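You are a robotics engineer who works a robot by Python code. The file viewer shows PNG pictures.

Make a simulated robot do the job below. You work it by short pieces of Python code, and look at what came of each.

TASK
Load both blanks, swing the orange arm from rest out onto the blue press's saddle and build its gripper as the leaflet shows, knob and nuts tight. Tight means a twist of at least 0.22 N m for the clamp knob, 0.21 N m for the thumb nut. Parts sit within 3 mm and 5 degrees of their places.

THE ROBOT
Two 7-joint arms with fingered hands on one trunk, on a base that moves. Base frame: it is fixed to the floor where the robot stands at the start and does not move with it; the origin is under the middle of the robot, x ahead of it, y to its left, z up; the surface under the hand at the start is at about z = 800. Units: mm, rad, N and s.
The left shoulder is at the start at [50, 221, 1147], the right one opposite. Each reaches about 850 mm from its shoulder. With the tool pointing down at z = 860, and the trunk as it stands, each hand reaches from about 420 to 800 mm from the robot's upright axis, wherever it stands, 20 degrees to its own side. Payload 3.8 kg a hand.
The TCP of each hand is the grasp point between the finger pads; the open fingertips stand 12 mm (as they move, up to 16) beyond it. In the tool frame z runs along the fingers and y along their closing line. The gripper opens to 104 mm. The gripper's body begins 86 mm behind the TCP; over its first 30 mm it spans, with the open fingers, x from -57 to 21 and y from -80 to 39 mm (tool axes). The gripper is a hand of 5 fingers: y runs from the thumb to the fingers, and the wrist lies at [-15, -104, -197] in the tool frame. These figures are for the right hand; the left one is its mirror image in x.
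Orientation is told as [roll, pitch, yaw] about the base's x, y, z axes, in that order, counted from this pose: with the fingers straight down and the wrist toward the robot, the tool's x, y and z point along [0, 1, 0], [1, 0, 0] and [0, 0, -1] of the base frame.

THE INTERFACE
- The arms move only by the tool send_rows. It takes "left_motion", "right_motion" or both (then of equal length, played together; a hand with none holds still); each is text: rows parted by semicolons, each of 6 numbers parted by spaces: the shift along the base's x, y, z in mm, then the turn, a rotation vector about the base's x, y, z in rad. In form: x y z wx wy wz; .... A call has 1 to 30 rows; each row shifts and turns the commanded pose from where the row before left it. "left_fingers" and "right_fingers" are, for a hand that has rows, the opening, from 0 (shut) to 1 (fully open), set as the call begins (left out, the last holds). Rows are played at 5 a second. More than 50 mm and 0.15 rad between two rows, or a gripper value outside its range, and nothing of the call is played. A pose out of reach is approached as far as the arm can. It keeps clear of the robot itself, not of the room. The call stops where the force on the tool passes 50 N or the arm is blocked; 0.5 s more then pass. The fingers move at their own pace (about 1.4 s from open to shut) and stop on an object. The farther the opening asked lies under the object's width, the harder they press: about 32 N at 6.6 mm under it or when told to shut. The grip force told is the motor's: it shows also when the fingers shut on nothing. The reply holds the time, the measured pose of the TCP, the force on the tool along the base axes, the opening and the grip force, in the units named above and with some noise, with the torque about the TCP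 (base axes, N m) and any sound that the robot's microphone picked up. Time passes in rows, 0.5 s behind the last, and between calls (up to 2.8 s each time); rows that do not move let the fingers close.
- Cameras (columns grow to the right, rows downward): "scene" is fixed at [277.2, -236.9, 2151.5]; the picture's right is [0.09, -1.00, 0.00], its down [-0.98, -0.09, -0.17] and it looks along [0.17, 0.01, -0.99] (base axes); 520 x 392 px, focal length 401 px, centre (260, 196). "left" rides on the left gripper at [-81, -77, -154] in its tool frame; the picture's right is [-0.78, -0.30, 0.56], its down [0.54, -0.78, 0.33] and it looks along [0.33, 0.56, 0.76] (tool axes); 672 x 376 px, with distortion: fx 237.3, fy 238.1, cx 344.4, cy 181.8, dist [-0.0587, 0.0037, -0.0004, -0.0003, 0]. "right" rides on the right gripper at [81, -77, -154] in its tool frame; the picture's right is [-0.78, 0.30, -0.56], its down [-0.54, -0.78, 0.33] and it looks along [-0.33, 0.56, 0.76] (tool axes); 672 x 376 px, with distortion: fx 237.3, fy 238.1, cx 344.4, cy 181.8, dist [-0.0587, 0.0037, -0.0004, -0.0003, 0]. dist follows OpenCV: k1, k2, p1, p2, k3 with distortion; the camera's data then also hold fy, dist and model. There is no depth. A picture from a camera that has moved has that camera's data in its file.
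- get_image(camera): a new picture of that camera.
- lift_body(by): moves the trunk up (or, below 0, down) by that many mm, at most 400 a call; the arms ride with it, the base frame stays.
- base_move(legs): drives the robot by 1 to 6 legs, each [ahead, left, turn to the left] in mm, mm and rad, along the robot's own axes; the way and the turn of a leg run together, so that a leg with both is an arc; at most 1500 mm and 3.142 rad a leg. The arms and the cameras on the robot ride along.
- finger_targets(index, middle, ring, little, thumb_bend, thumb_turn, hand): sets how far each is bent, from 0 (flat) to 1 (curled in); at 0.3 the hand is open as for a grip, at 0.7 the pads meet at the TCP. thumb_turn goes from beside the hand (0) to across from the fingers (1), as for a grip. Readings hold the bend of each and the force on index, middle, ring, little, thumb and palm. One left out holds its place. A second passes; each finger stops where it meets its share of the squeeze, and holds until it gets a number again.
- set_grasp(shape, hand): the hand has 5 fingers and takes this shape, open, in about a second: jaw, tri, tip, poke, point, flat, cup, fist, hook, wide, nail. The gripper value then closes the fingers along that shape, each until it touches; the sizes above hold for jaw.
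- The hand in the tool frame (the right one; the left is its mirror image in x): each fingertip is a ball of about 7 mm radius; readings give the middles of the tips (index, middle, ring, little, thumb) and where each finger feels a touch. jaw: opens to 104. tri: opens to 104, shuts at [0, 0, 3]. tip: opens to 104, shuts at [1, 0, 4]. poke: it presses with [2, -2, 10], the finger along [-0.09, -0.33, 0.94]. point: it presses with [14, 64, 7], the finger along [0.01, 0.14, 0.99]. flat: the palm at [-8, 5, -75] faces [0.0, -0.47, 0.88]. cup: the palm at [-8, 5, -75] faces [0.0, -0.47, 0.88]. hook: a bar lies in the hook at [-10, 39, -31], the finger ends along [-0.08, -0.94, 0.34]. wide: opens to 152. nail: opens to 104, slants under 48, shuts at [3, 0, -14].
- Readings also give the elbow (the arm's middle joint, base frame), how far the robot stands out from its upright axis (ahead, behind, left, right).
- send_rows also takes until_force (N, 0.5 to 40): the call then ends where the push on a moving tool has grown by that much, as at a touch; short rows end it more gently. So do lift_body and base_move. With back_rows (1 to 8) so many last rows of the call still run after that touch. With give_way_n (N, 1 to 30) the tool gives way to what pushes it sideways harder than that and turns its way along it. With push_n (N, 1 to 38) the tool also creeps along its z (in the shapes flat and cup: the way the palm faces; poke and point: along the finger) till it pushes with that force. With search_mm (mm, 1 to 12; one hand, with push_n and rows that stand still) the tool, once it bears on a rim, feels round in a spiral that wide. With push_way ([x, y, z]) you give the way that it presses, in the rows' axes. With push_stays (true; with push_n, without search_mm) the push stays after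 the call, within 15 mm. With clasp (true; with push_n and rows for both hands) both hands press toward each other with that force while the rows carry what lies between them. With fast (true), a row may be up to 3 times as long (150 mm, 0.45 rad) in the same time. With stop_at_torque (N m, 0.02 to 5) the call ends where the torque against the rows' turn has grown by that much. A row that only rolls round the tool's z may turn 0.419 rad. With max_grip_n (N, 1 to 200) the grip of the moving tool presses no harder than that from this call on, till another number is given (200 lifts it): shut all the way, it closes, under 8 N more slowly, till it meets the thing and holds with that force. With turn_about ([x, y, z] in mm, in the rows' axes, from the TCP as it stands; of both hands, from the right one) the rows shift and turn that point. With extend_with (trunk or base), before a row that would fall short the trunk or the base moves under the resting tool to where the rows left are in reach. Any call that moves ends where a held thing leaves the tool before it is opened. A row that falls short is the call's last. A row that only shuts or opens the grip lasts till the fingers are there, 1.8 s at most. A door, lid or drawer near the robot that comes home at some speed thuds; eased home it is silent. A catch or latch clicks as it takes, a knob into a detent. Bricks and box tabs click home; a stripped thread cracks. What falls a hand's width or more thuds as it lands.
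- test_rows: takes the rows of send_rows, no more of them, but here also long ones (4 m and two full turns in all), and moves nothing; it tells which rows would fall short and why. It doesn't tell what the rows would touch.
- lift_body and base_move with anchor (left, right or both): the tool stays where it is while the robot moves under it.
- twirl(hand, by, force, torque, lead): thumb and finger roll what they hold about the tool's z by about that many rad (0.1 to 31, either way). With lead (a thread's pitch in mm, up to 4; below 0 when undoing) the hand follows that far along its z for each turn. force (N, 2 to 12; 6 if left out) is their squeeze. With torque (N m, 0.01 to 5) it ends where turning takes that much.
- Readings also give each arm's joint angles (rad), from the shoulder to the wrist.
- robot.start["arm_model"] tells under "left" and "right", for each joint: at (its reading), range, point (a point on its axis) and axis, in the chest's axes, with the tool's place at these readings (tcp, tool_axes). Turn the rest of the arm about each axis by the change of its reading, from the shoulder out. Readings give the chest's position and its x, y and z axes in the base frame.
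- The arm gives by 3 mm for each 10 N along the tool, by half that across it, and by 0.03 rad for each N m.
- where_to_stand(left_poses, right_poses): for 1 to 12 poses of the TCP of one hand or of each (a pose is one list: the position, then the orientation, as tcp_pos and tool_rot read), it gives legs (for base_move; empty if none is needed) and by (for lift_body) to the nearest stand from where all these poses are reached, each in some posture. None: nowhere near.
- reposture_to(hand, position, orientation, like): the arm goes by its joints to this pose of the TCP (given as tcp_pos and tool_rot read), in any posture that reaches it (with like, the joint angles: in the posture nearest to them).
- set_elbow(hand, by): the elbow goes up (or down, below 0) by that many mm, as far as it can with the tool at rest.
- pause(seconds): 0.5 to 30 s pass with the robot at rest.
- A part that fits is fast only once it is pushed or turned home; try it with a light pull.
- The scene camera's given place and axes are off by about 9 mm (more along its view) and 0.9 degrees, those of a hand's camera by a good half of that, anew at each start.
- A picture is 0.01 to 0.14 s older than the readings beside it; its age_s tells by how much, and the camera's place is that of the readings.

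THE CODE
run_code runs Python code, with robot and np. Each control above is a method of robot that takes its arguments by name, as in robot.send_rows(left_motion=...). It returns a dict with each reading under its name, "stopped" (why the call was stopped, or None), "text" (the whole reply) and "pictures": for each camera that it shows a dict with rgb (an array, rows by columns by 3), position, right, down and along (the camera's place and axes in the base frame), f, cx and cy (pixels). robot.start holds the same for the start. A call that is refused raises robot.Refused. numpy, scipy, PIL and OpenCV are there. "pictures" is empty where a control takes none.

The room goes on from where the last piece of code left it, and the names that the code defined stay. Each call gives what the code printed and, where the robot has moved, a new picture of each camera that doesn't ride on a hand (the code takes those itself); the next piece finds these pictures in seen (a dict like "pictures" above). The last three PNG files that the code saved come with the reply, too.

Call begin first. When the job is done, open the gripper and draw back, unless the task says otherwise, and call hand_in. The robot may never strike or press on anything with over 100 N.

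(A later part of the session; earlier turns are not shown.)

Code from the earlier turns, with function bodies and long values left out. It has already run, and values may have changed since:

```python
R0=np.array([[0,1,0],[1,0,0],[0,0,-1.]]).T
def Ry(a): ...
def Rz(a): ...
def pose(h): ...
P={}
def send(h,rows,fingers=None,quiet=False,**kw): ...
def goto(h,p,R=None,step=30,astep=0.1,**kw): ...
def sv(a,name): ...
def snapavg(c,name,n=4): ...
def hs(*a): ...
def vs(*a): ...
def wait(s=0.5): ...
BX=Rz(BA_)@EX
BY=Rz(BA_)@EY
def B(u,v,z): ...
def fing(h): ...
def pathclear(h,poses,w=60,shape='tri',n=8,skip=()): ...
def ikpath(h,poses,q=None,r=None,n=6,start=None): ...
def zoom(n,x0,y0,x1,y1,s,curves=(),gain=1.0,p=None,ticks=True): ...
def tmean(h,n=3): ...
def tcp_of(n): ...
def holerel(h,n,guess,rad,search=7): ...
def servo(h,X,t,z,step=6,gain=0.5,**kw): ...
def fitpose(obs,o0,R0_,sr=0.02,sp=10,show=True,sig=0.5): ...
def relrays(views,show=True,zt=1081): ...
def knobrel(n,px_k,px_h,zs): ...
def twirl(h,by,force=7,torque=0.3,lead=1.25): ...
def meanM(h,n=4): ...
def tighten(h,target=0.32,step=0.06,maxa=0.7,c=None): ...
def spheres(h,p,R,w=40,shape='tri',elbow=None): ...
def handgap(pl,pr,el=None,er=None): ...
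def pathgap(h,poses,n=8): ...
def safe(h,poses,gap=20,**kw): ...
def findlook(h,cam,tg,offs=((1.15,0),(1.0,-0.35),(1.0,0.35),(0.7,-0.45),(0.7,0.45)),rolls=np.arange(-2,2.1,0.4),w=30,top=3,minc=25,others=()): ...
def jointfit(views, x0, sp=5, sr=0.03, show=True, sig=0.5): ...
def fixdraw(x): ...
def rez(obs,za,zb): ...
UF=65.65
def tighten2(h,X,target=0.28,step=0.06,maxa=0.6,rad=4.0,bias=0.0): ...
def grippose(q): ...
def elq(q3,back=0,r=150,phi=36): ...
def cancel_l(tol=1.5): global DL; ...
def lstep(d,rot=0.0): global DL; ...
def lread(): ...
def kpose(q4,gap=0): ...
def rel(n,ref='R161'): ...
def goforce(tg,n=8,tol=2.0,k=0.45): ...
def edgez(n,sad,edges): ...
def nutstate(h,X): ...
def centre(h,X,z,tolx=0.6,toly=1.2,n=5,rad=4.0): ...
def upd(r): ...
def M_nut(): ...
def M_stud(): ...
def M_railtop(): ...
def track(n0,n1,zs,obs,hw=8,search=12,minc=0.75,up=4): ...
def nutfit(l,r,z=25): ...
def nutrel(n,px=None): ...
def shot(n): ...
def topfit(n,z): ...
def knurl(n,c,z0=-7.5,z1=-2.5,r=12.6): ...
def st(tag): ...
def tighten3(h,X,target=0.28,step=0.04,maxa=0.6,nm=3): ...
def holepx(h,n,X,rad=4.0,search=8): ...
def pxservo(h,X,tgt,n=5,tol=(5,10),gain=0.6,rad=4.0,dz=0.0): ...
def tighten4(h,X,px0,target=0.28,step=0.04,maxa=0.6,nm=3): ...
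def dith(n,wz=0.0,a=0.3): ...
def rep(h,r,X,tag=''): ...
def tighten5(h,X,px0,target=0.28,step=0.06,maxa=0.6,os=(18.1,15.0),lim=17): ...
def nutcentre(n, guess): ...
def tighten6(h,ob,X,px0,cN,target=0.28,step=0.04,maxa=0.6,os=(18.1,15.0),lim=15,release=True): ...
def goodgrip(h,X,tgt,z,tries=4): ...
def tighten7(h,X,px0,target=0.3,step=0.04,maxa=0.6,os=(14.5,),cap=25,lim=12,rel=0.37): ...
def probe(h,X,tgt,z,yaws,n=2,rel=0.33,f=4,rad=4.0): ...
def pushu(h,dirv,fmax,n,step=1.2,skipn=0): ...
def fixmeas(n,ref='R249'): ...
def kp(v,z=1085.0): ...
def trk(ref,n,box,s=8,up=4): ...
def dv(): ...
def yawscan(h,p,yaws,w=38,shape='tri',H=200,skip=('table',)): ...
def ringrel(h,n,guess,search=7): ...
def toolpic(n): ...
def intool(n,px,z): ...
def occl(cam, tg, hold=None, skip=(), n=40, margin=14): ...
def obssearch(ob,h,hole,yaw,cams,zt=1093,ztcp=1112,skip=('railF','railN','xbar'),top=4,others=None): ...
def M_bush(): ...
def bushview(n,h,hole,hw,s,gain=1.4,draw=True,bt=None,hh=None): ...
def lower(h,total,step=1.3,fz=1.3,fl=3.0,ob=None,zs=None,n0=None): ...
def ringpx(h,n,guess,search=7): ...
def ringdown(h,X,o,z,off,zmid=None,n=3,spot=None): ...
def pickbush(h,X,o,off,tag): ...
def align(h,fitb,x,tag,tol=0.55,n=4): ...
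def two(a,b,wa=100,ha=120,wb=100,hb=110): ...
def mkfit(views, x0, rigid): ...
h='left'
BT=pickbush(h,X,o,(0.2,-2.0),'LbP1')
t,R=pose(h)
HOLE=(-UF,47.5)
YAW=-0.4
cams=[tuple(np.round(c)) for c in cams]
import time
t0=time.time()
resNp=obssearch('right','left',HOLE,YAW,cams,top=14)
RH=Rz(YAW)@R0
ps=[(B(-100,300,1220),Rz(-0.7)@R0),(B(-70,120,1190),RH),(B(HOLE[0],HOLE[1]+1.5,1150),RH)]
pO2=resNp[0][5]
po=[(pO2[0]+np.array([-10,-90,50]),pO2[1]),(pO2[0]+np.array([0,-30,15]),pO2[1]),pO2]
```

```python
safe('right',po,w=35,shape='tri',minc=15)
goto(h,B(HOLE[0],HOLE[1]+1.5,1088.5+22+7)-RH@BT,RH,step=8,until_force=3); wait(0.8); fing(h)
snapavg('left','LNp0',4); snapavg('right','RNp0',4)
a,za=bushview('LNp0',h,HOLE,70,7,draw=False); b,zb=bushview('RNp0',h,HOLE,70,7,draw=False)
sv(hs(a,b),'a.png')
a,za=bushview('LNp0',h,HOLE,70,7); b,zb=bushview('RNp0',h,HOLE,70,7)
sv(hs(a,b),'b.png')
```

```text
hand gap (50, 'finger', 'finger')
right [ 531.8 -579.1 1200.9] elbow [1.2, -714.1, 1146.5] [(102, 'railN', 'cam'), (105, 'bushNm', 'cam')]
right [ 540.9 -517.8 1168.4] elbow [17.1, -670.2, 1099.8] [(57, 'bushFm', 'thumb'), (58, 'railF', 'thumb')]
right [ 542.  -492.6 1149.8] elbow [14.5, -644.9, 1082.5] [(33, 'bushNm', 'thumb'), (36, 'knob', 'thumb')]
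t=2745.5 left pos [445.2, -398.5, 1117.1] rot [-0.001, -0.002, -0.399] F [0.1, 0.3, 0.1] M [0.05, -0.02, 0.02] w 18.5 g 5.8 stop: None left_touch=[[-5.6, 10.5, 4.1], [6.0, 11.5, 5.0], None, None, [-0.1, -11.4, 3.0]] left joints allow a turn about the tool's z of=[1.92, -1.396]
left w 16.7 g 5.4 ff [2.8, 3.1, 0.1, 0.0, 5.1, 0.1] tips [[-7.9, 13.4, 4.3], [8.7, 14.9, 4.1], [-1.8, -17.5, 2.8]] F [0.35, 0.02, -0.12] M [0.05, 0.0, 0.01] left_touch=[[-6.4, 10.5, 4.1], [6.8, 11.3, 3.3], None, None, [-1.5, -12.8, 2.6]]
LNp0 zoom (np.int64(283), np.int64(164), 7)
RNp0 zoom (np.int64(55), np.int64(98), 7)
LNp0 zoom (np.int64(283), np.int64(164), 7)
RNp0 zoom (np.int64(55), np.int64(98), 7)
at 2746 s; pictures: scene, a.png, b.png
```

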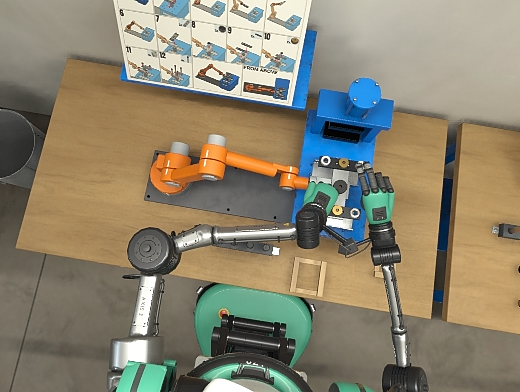

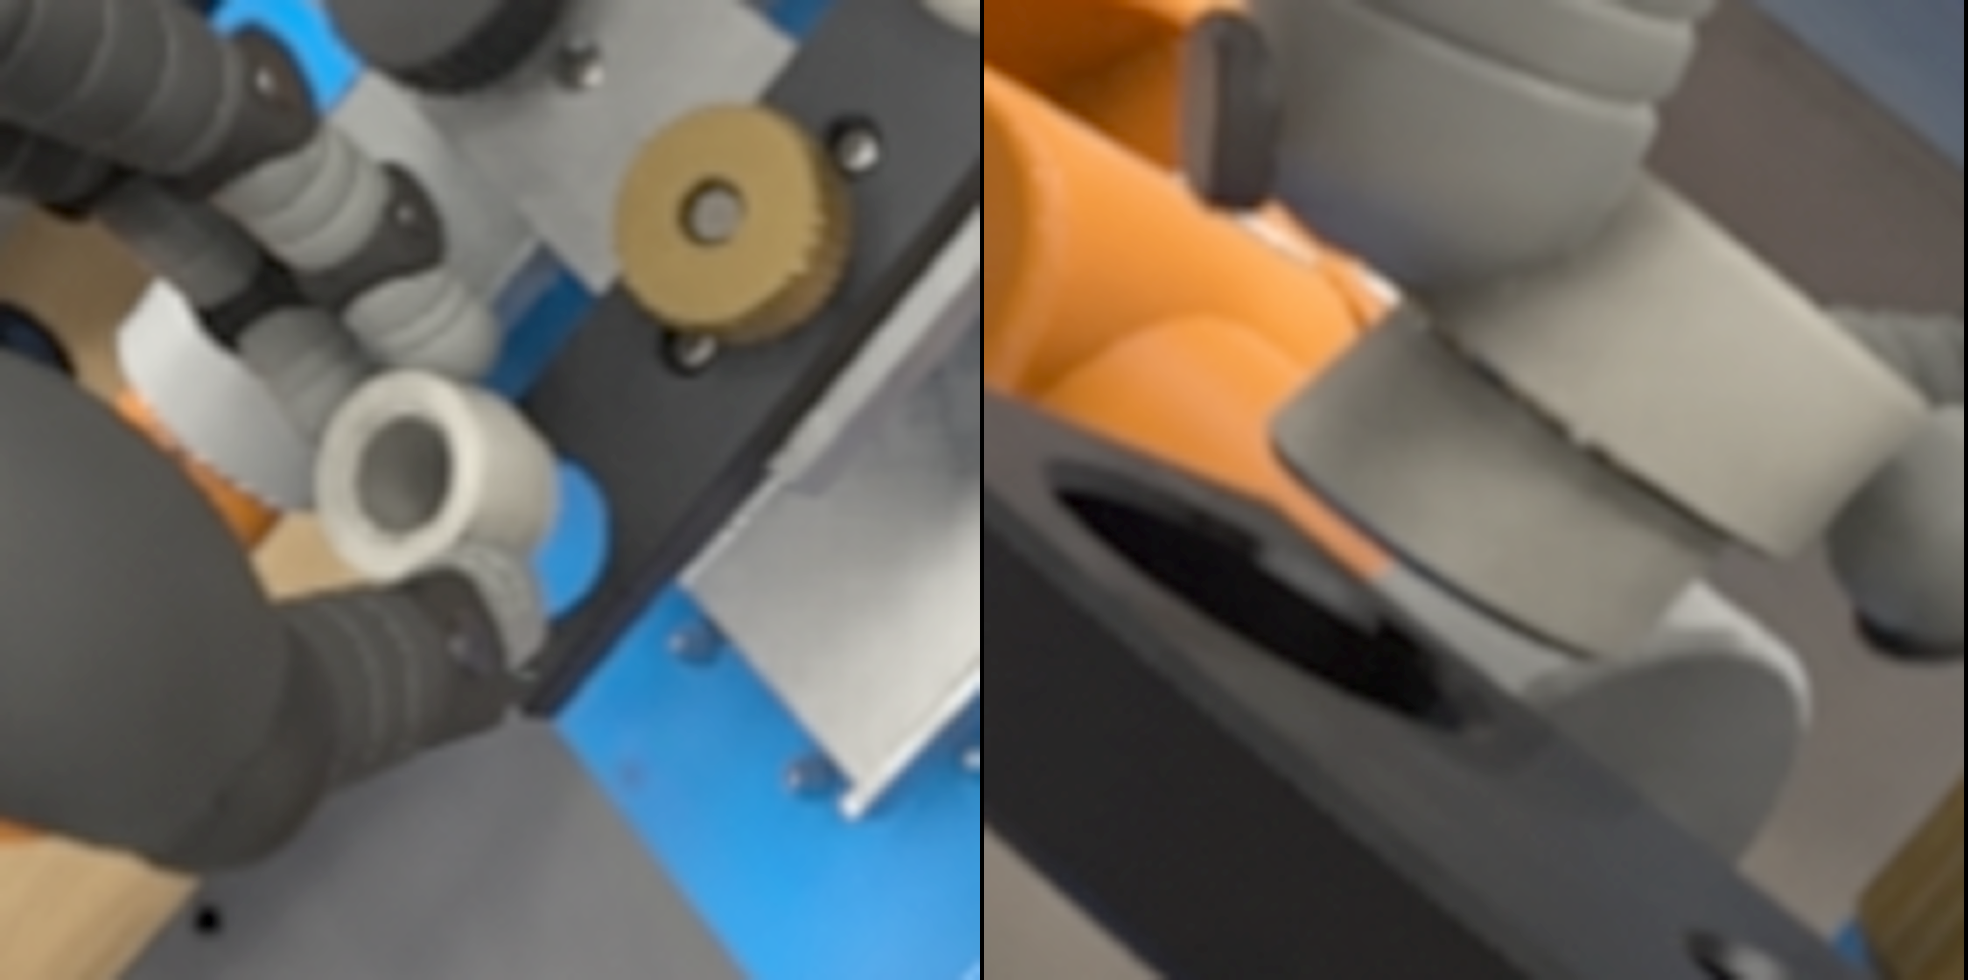

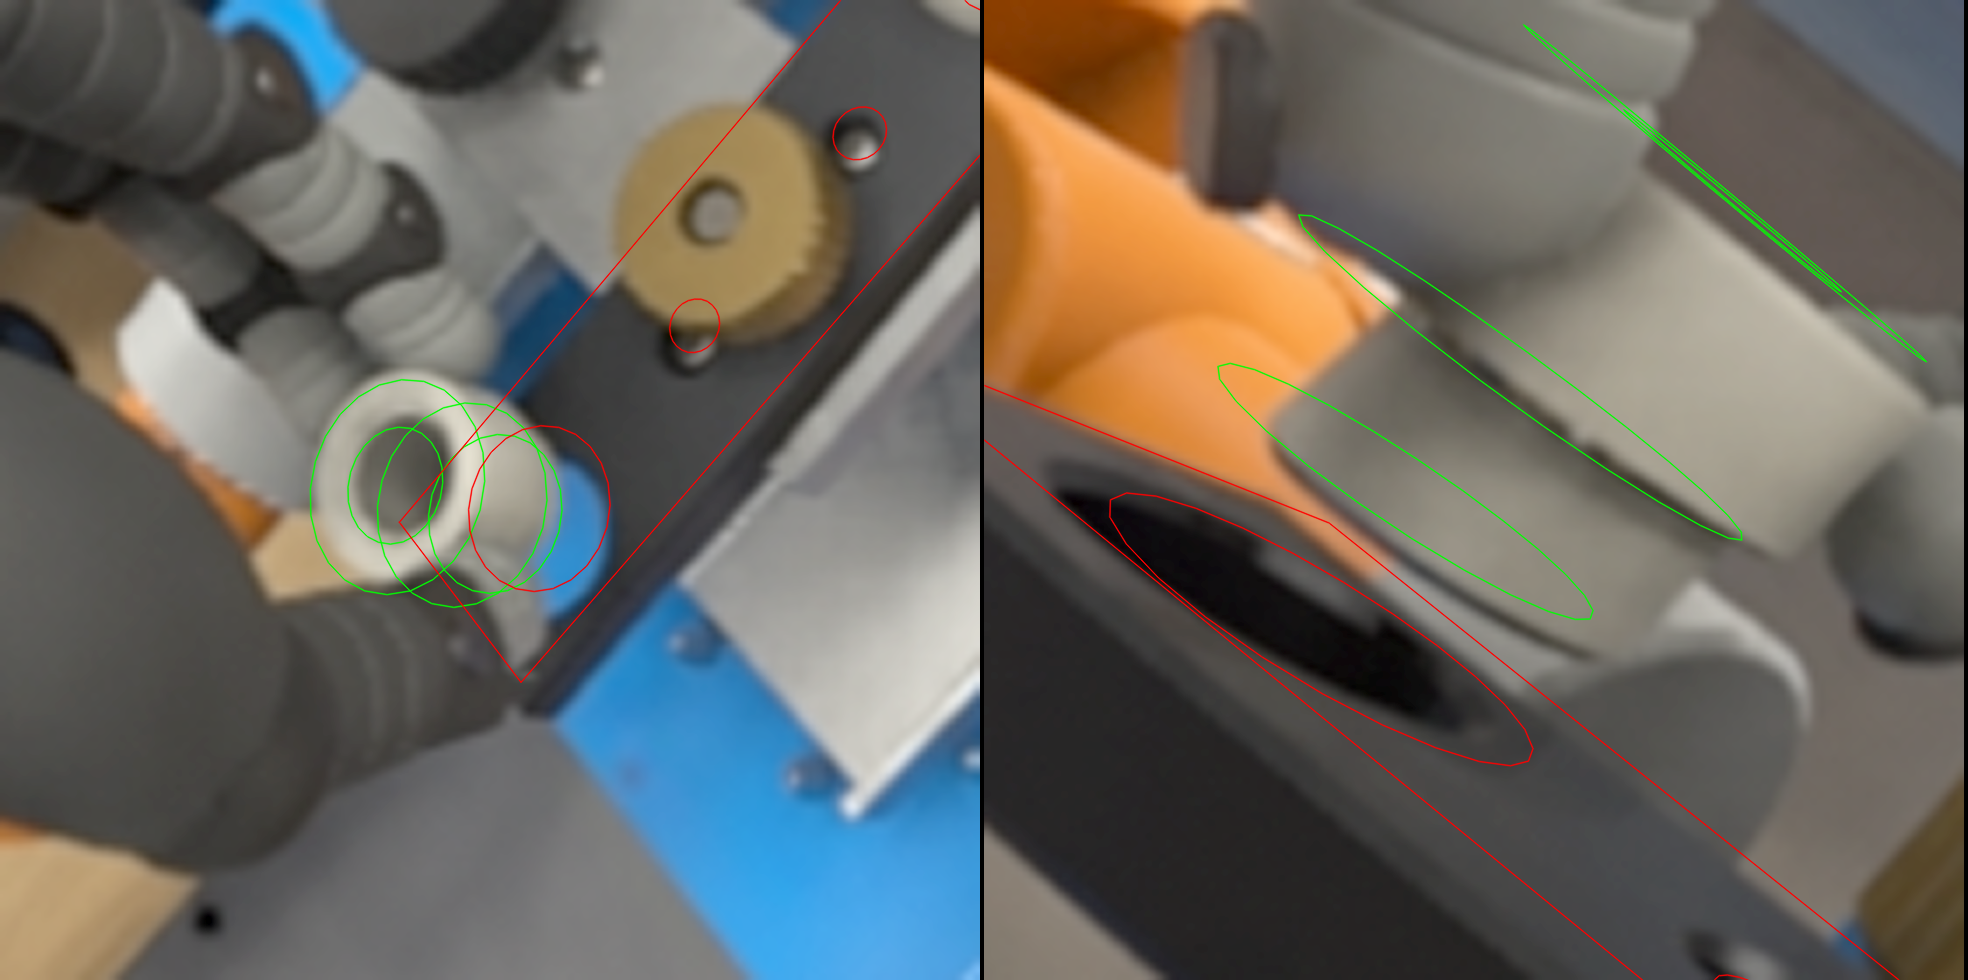

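```python
u0=-UF
foL=[((u0,0,24.5),(712,213)),((u0,16,8),(688,348)),((u0,-16,8),(854,143)),((u0-14.5,64,0),(553,716)),((u0,47.5,8),(535,541))]
poL=[((0,0,22),(402,475))]
foR=[((u0,47.5,8),(277,601)),((u0,16,8),(746,965)),((u0+14.5,64,8),(299,512))]
poR=[((0,0,0),(474,541))]
x=jointfit([('LNp0',za,foL,poL),('RNp0',zb,foR,poR)],(u0,47.5,8),sr=0.02)
x=jointfit([('LNp0',za,foL[:4],poL),('RNp0',zb,foR,poR)],(u0,47.5,8),sr=0.02)
```

```text
part at [-62.89  44.87  15.24] offset [ 2.76 -2.63  7.24] +- [0.7  0.53 0.28] rot mrad [-17.96 -14.33   0.  ] +- [17.11 18.24 20.  ] 
 cam shifts [array([ 2.44, -2.  , -2.64]), array([-0.41, -4.44, -0.68])] res [ 0.5  0.   0.2  0.1  0.1  1.2 -0.5  0.1 -0.4 -0.9  0.  -0.5  2.2  0.1 -1.1  1.4 -0.9 -1.6 -0.2 -0.1]
part at [-62.98  44.82  15.26] offset [ 2.67 -2.68  7.26] +- [0.72 0.54 0.28] rot mrad [-22.04 -17.58   0.  ] +- [17.23 18.31 20.  ] 
 cam shifts [array([ 2.28, -2.03, -2.39]), array([-0.43, -4.43, -0.68])] res [ 0.4 -0.1  0.1 -0.1  0.1  1.1 -0.6 -0.2  0.1 -0.6  2.2  0.1 -1.1  1.4 -0.9 -1.6 -0.2 -0.1]
at 2746 s; pictures: none, as the robot has not moved
```

```python
foR=[((u0,47.5,8),(277,601))]
fitb=mkfit([('left','LNp0',za,foL[:4],poL),('right','RNp0',zb,foR,poR)],(u0,47.5,8),[None,((520,500),18,(746,965))])
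x=fitb('Np1',show=True)
x=align(h,fitb,x,'Np1')
a,_=bushview('LNp1',h,HOLE,70,7,draw=False); b,_=bushview('RNp1',h,HOLE,70,7,draw=False)
sv(hs(a,b),'a.png')
```

```text
part at [-63.04  44.59  15.52] offset [ 2.61 -2.91  7.52] +- [0.73 0.56 0.34] rot mrad [-25.01 -19.8    0.  ] +- [17.3  18.39 20.  ] 
 cam shifts [array([ 2.34, -2.07, -2.43]), array([ 2.29, -1.9 ,  0.32])] res [ 0.4 -0.1  0.1 -0.1  0.1  1.1 -0.6 -0.2  0.1 -0.7  0.3  0.2 -0.2 -0.2]
offset [ 2.61 -2.91  7.52] tilt [-25. -20.] pts [4, 1] [0. 0.] [0. 0.] [1.0]
offset [ 1.2  -2.03  8.16] tilt [-37. -30.] pts [4, 1] [-1.75 -1.75] [-21. -28.] [0.93]
offset [-0.12 -0.2   7.93] tilt [-31. -27.] pts [4, 1] [-1.75 -1.75] [-68.25 -54.25] [0.91]
LNp1 zoom (np.int64(283), np.int64(159), 7)
RNp1 zoom (np.int64(55), np.int64(98), 7)
at 2749 s; pictures: scene, a.png
```

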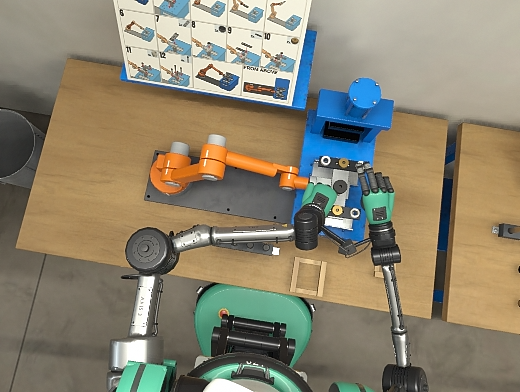

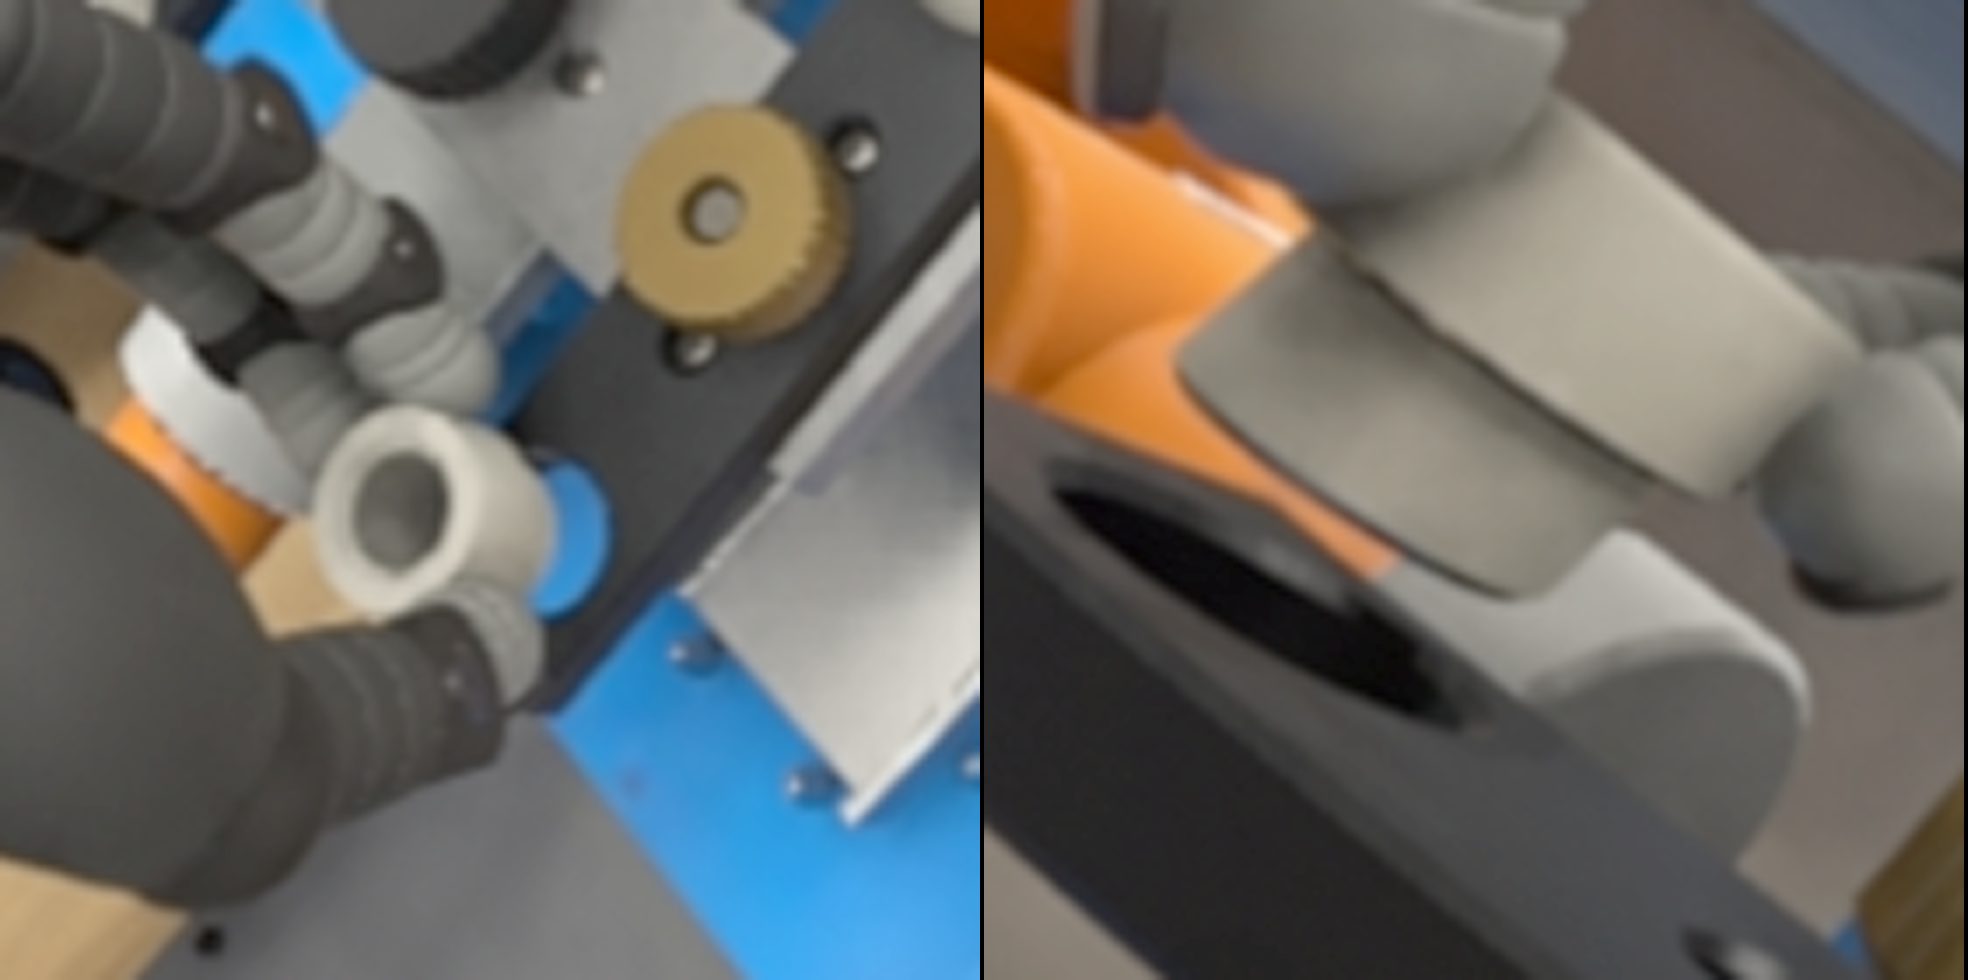

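```python
za=(283,159,7)
foL=[((u0,0,24.5),(714,212)),((u0,16,8),(688,349)),((u0,-16,8),(855,144)),((u0-14.5,64,0),(553,715))]
poL=[((0,0,22),(399,510))]
foR=[((u0,47.5,8),(277,601))]; poR=[((0,0,0),(382,478))]
P['LNp1r']=P['LNp1']; P['RNp1r']=P['RNp1']
fitb=mkfit([('left','LNp1r',za,foL,poL),('right','RNp1r',zb,foR,poR)],(u0,47.5,8),[None,((330,400),22,(746,965))])
x=fitb('Np2',show=True)
ok,d=lower(h,4,step=2)
x=fitb('Np2')
a,_=bushview('LNp2',h,HOLE,70,7,draw=False); b,_=bushview('RNp2',h,HOLE,70,7,draw=False)
sv(hs(a,b),'a.png')
```

```text
part at [-66.14  48.29  15.61] offset [-0.49  0.79  7.61] +- [0.72 0.58 0.34] rot mrad [-17.09 -15.22   0.  ] +- [17.5  18.18 20.  ] 
 cam shifts [array([ 2.25, -1.64, -1.81]), array([ 1.84, -2.25,  0.44])] res [ 0.2 -0.2  0.3 -0.2 -0.   1.  -0.5 -0.1  0.  -0.5  0.2  0.1 -0.2 -0.1]
offset [-0.49  0.79  7.61] tilt [-17. -15.] pts [4, 1] [0. 0.] [0. 0.] [1.0]
down 2.0 [ -67.34   51.85 1115.9 ] F [-0.15  0.01 -0.2 ] w 19.4
down 4.0 [ -66.61   51.39 1112.2 ] F [ 0.16 -0.19 -0.21] w 19.4
offset [-1.2   0.59  6.25] tilt [-12. -12.] pts [4, 1] [0. 0.] [-29.75  17.5 ] [0.7]
LNp2 zoom (np.int64(280), np.int64(159), 7)
RNp2 zoom (np.int64(55), np.int64(98), 7)
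at 2751 s; pictures: scene, a.png
```

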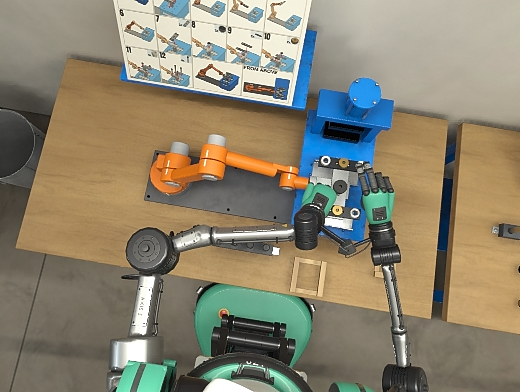

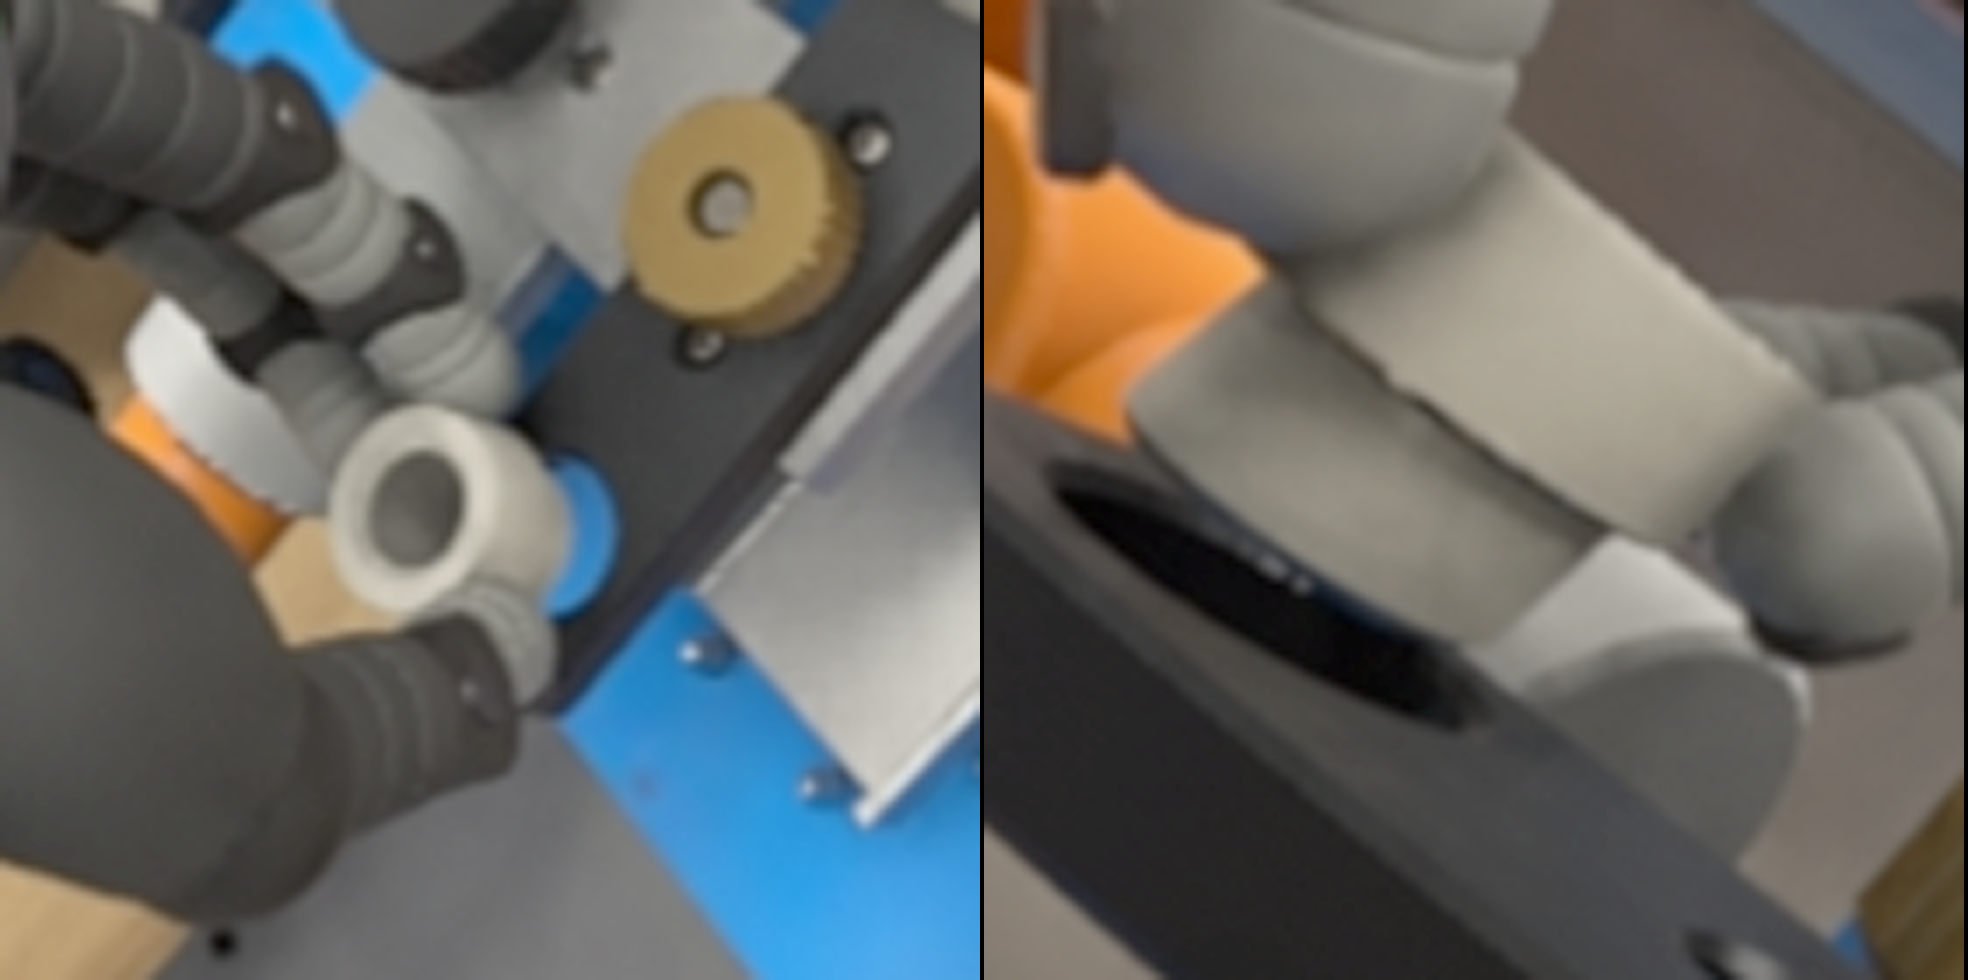

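```python
fl=track('LNp1r','LNp2',za,foL,hw=7,search=10,minc=0.8); pl=track('LNp1r','LNp2',za,poL,hw=7,search=5,minc=0.6)
x=jointfit([('LNp2',za,fl,pl),('RNp2',zb,foR,[((0,0,0),(330,525))])],(u0,47.5,8),sr=0.02)
```

```text
part at [-65.54  48.79  12.21] offset [0.11 1.29 4.21] +- [0.73 0.59 0.34] rot mrad [-13.27 -11.41   0.  ] +- [17.5  18.15 20.  ] 
 cam shifts [array([ 1.96, -1.23, -1.11]), array([ 1.78, -2.32,  0.47])] res [ 0.2 -0.2  0.6 -0.4  0.   1.  -0.8 -0.1  0.  -0.4  0.2  0.1 -0.1 -0.1]
at 2751 s; pictures: none, as the robot has not moved
```

```python
send(h,[np.r_[-BY*1.1,0,0,0]],quiet=True); wait(0.6)
ok,d=lower(h,3,step=1.5)
snapavg('left','LNp3',3); snapavg('right','RNp3',3)
a=zoom('LNp3',283,159,423,299,7,gain=1.4); b=zoom('RNp3',55,98,195,238,7,gain=1.4)
sv(hs(a,b),'a.png')
```

```text
down 1.5 [ -67.03   51.77 1111.8 ] F [ 0.16 -0.06  0.21] w 17.8
down 3.0 [ -66.51   51.4  1109.6 ] F [ 0.22  0.06 -0.33] w 15.8
at 2754 s; pictures: scene, a.png
```

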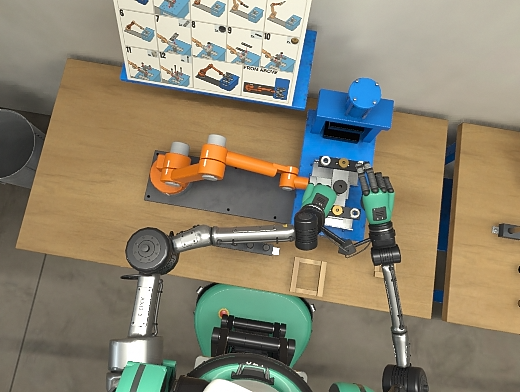

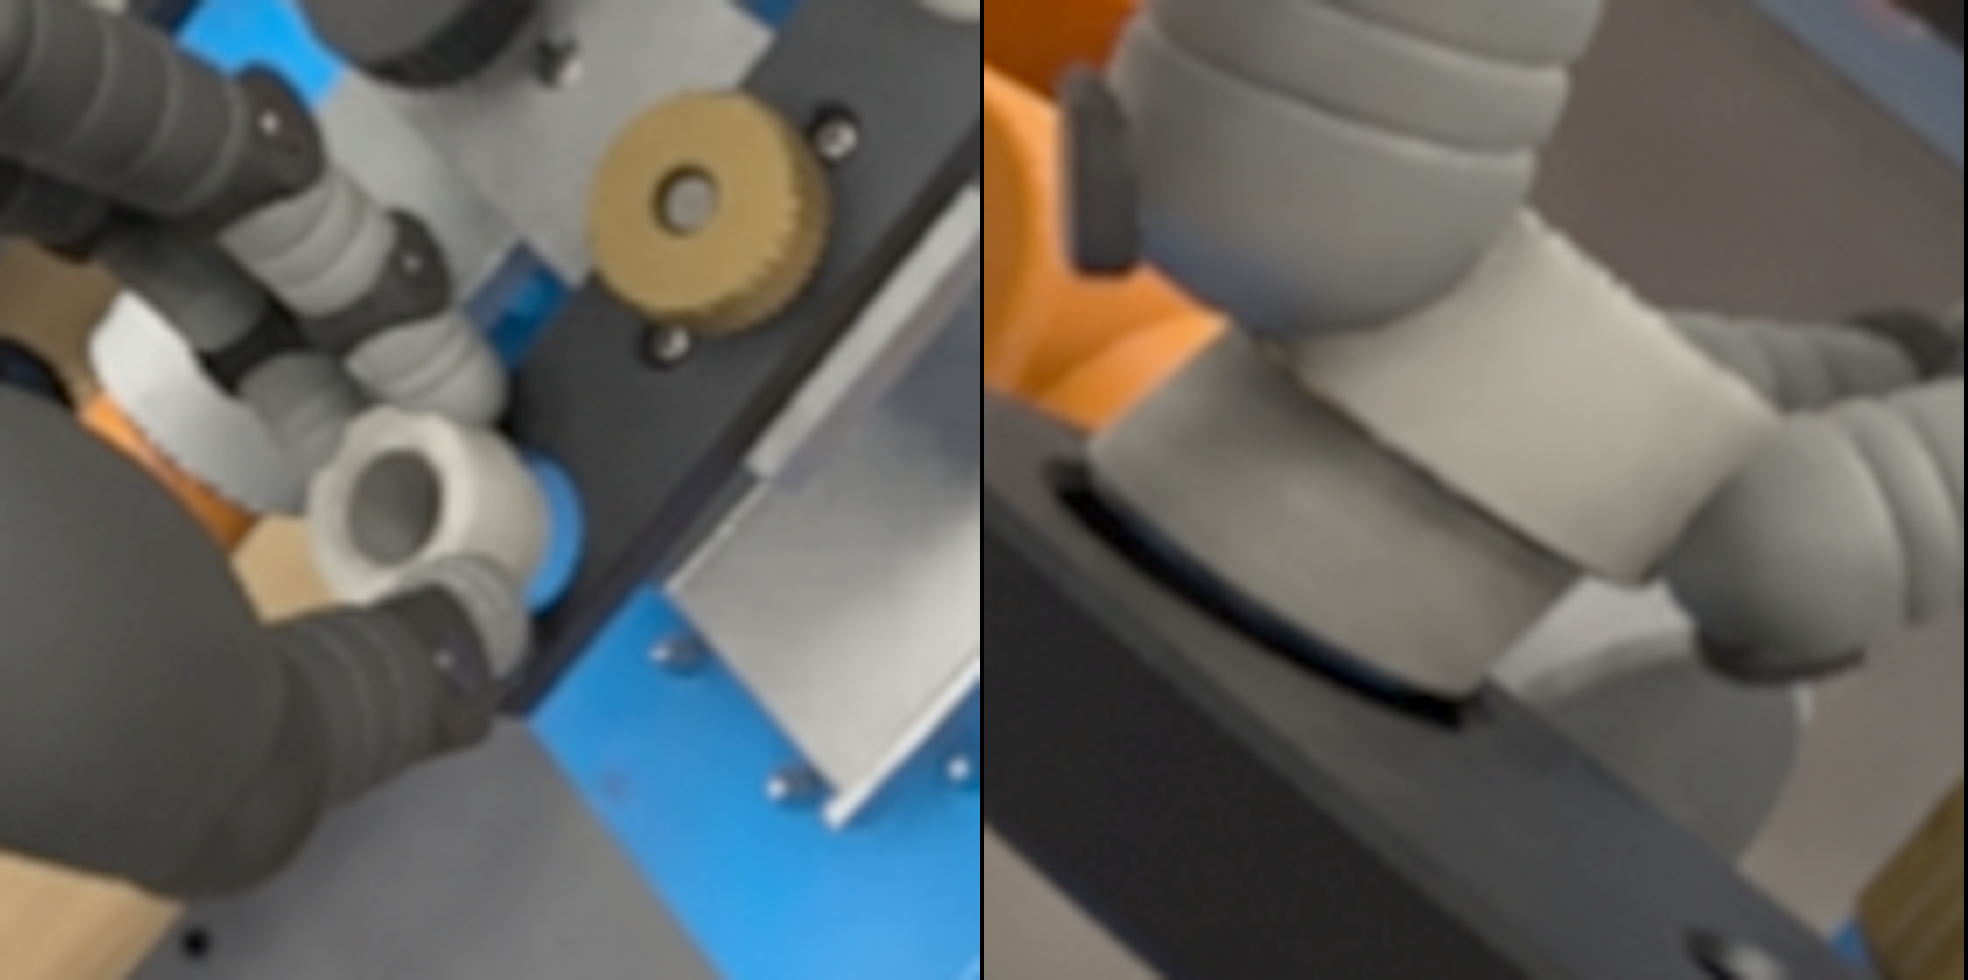

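```python
ok,d=lower(h,8,step=1.35)
snapavg('left','LNp3',3); snapavg('right','RNp3',3)
a=zoom('LNp3',283,159,423,299,7,gain=1.4); b=zoom('RNp3',55,98,195,238,7,gain=1.4)
sv(hs(a,b),'a.png')
```

```text
down 1.4 [ -67.44   50.24 1110.2 ] F [-0.15 -0.16  0.97] w 15.6
down 2.7 [ -66.63   50.09 1109.1 ] F [-0.55 -0.43  1.47] w 15.7
at 2756 s; pictures: scene, a.png
```

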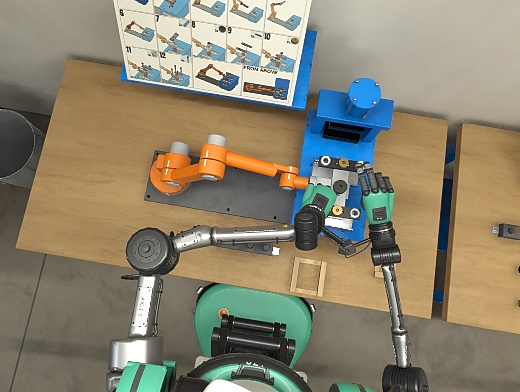

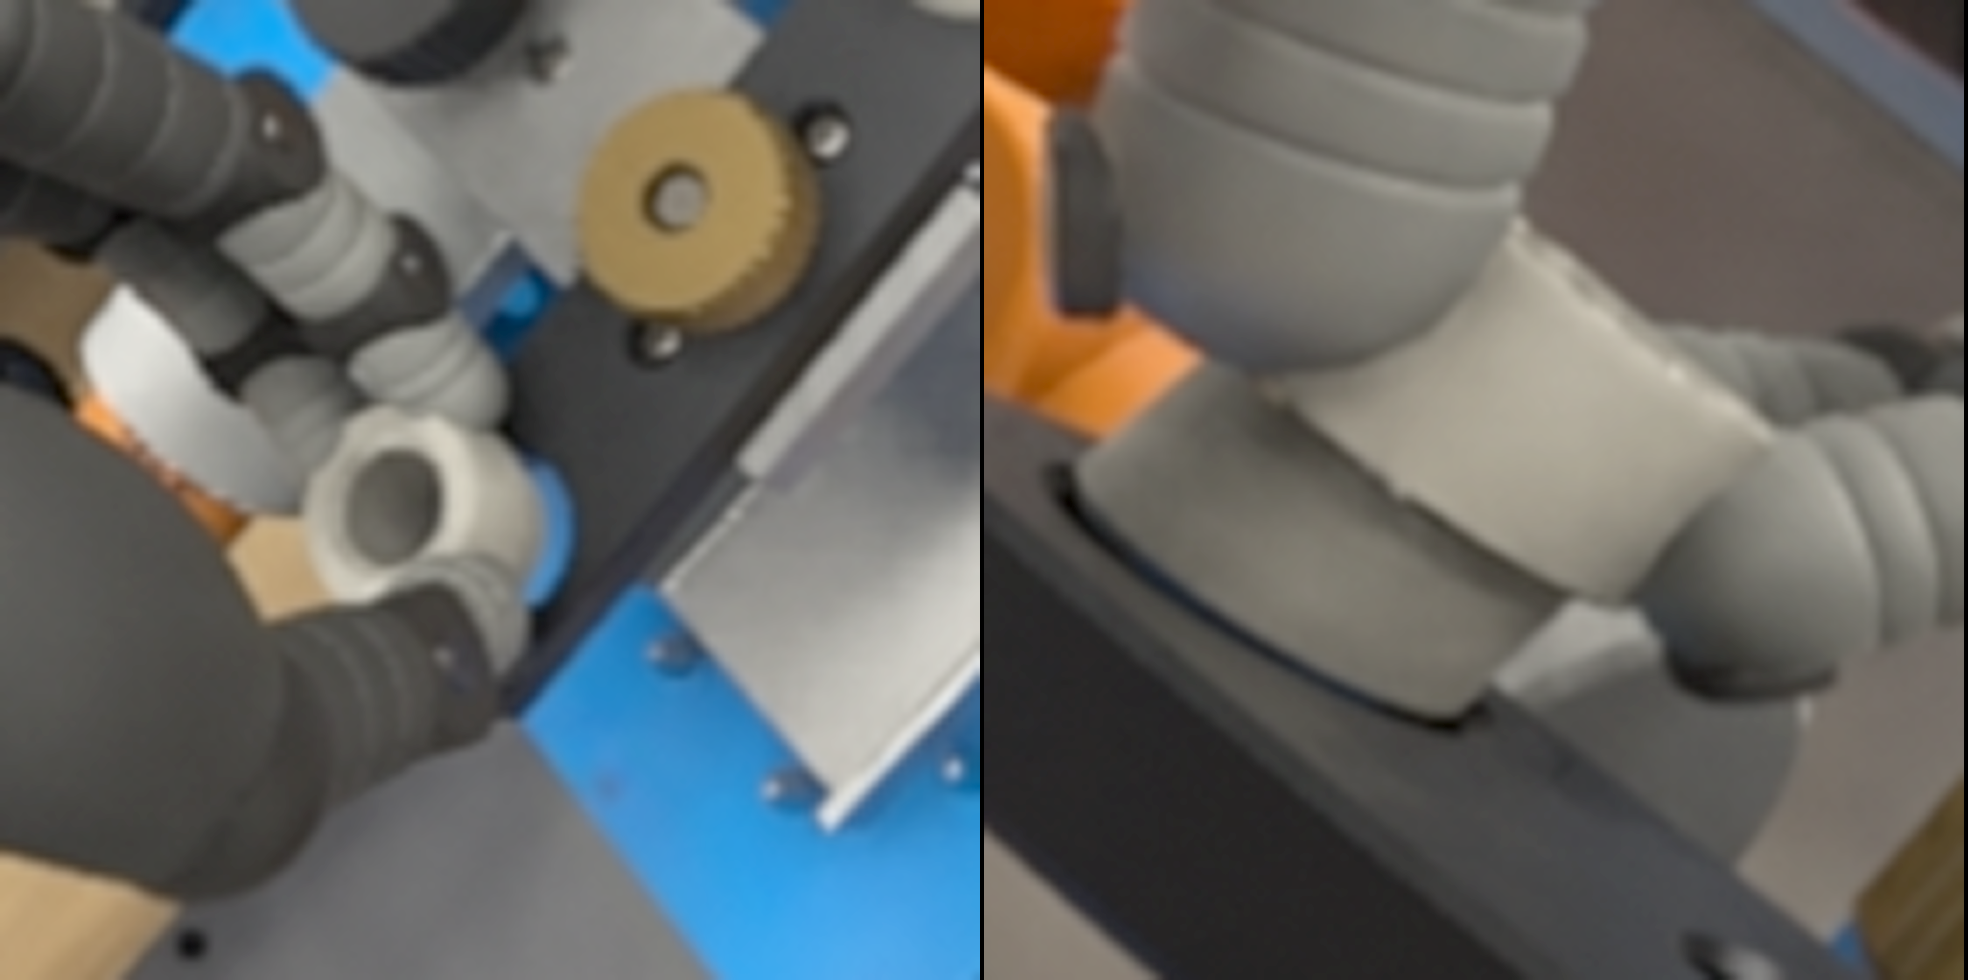

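```python
fl=track('LNp1r','LNp3',za,foL,hw=7,search=12,minc=0.8)
x=jointfit([('LNp3',za,fl,[((0,0,22),(392,504))]),('RNp3',zb,foR,[((0,0,0),(1273-984,595))])],(u0,47.5,8),sr=0.04)
x=jointfit([('LNp3',za,fl,[((0,0,22),(392,504))]),('RNp3',zb,foR,[((0,0,0),(1273-984,595))])],(u0,47.5,8),sr=0.005)
```

```text
part at [-64.96  47.92   8.36] offset [0.69 0.42 0.36] +- [1.02 0.81 0.41] rot mrad [-33.32 -26.83   0.  ] +- [29.93 32.66 40.  ] 
 cam shifts [array([ 0.88, -1.16,  0.64]), array([ 1.86, -2.46,  0.42])] res [ 0.5 -0.4  0.4 -0.5  0.1  1.  -1.1  0.1  0.  -0.2  0.1  0.1 -0.1 -0.1]
part at [-65.02  48.05   8.37] offset [0.63 0.55 0.37] +- [0.64 0.51 0.34] rot mrad [-1.8  -1.52  0.  ] +- [4.94 4.96 5.  ] 
 cam shifts [array([ 1.3 , -1.36,  0.32]), array([ 1.83, -2.41,  0.43])] res [ 0.5 -0.3  0.4 -0.3  0.1  1.1 -1.1  0.4  0.  -0.9  0.3  0.2 -0.3 -0.2]
at 2756 s; pictures: none, as the robot has not moved
```

```python
send(h,[np.r_[0,0,1.8,0,0,0]],quiet=True); wait(0.5)
send(h,[np.r_[-BX*0.9-BY*0.75,0,0,0]],quiet=True); wait(0.6)
ok,d=lower(h,8,step=1.35)
snapavg('left','LNp3',3); snapavg('right','RNp3',3)
a=zoom('LNp3',283,159,423,299,7,gain=1.4); b=zoom('RNp3',55,98,195,238,7,gain=1.4)
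sv(hs(a,b),'a.png')
```

```text
down 1.4 [ -68.27   49.09 1108.9 ] F [-0.47 -0.22  0.95] w 15.7
down 2.7 [ -68.83   50.06 1107.6 ] F [-0.76 -0.17  1.83] w 15.9
at 2761 s; pictures: scene, a.png
```

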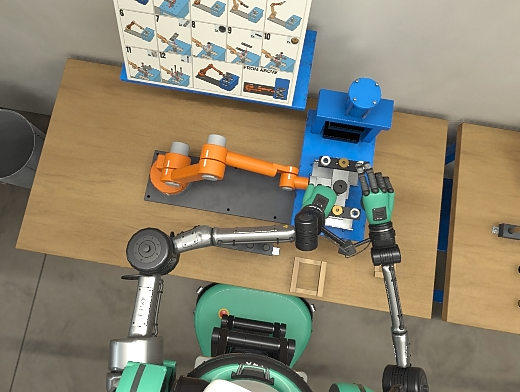

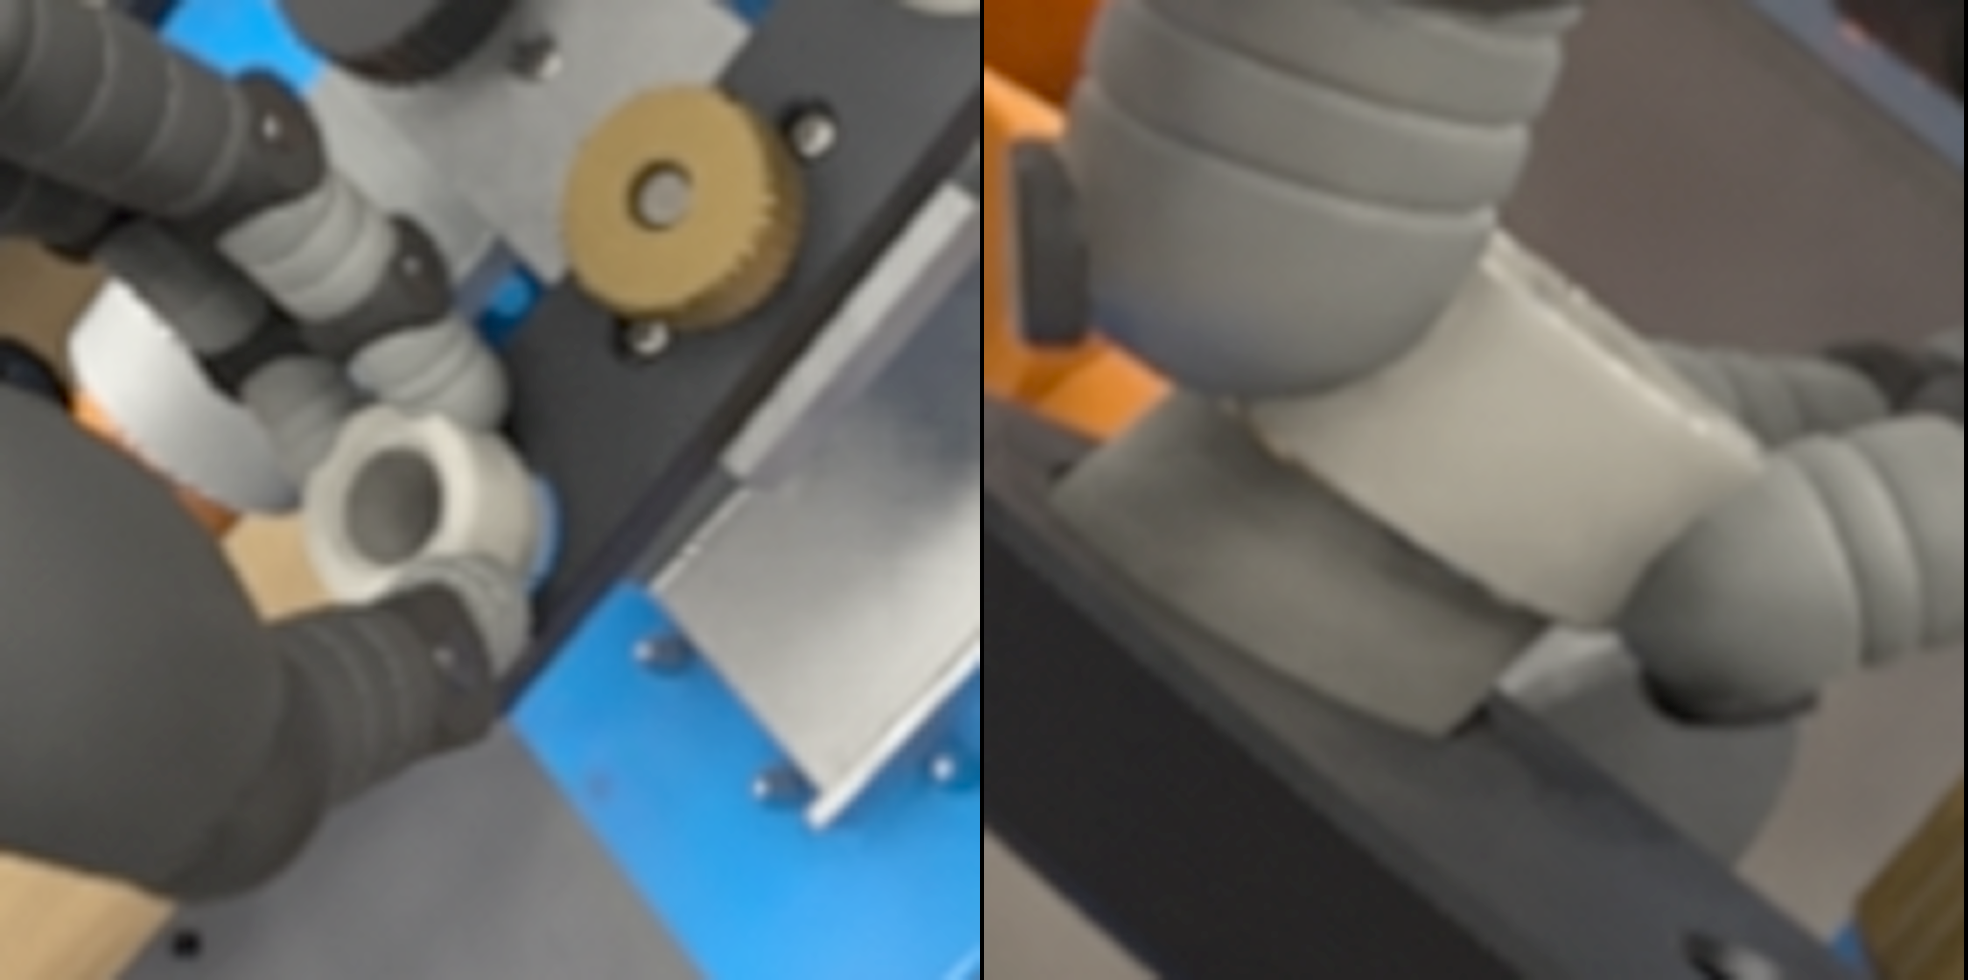

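```python
sv(vs(hs(zoom('RNp1r',55,150,135,215,12,gain=2.2),zoom('RNp3',55,150,135,215,12,gain=2.2)),hs(zoom('LNp2',318,205,398,265,12,gain=1.6),zoom('LNp3',318,205,398,265,12,gain=1.6))),'a.png')
fing(h)
```

```text
left w 15.9 g 5.7 ff [1.0, 2.7, 0.1, 0.1, 3.9, 0.0] tips [[-7.7, 10.8, 2.4], [8.9, 11.8, 3.3], [-1.2, -14.6, 1.6]] F [-0.77, -0.12, 1.83] M [-0.01, 0.02, 0.05] left_touch=[[-7.5, 8.9, 2.9], [8.2, 11.5, 3.2], None, None, [-0.2, -11.9, 1.7]]
at 2761 s; pictures: a.png
```

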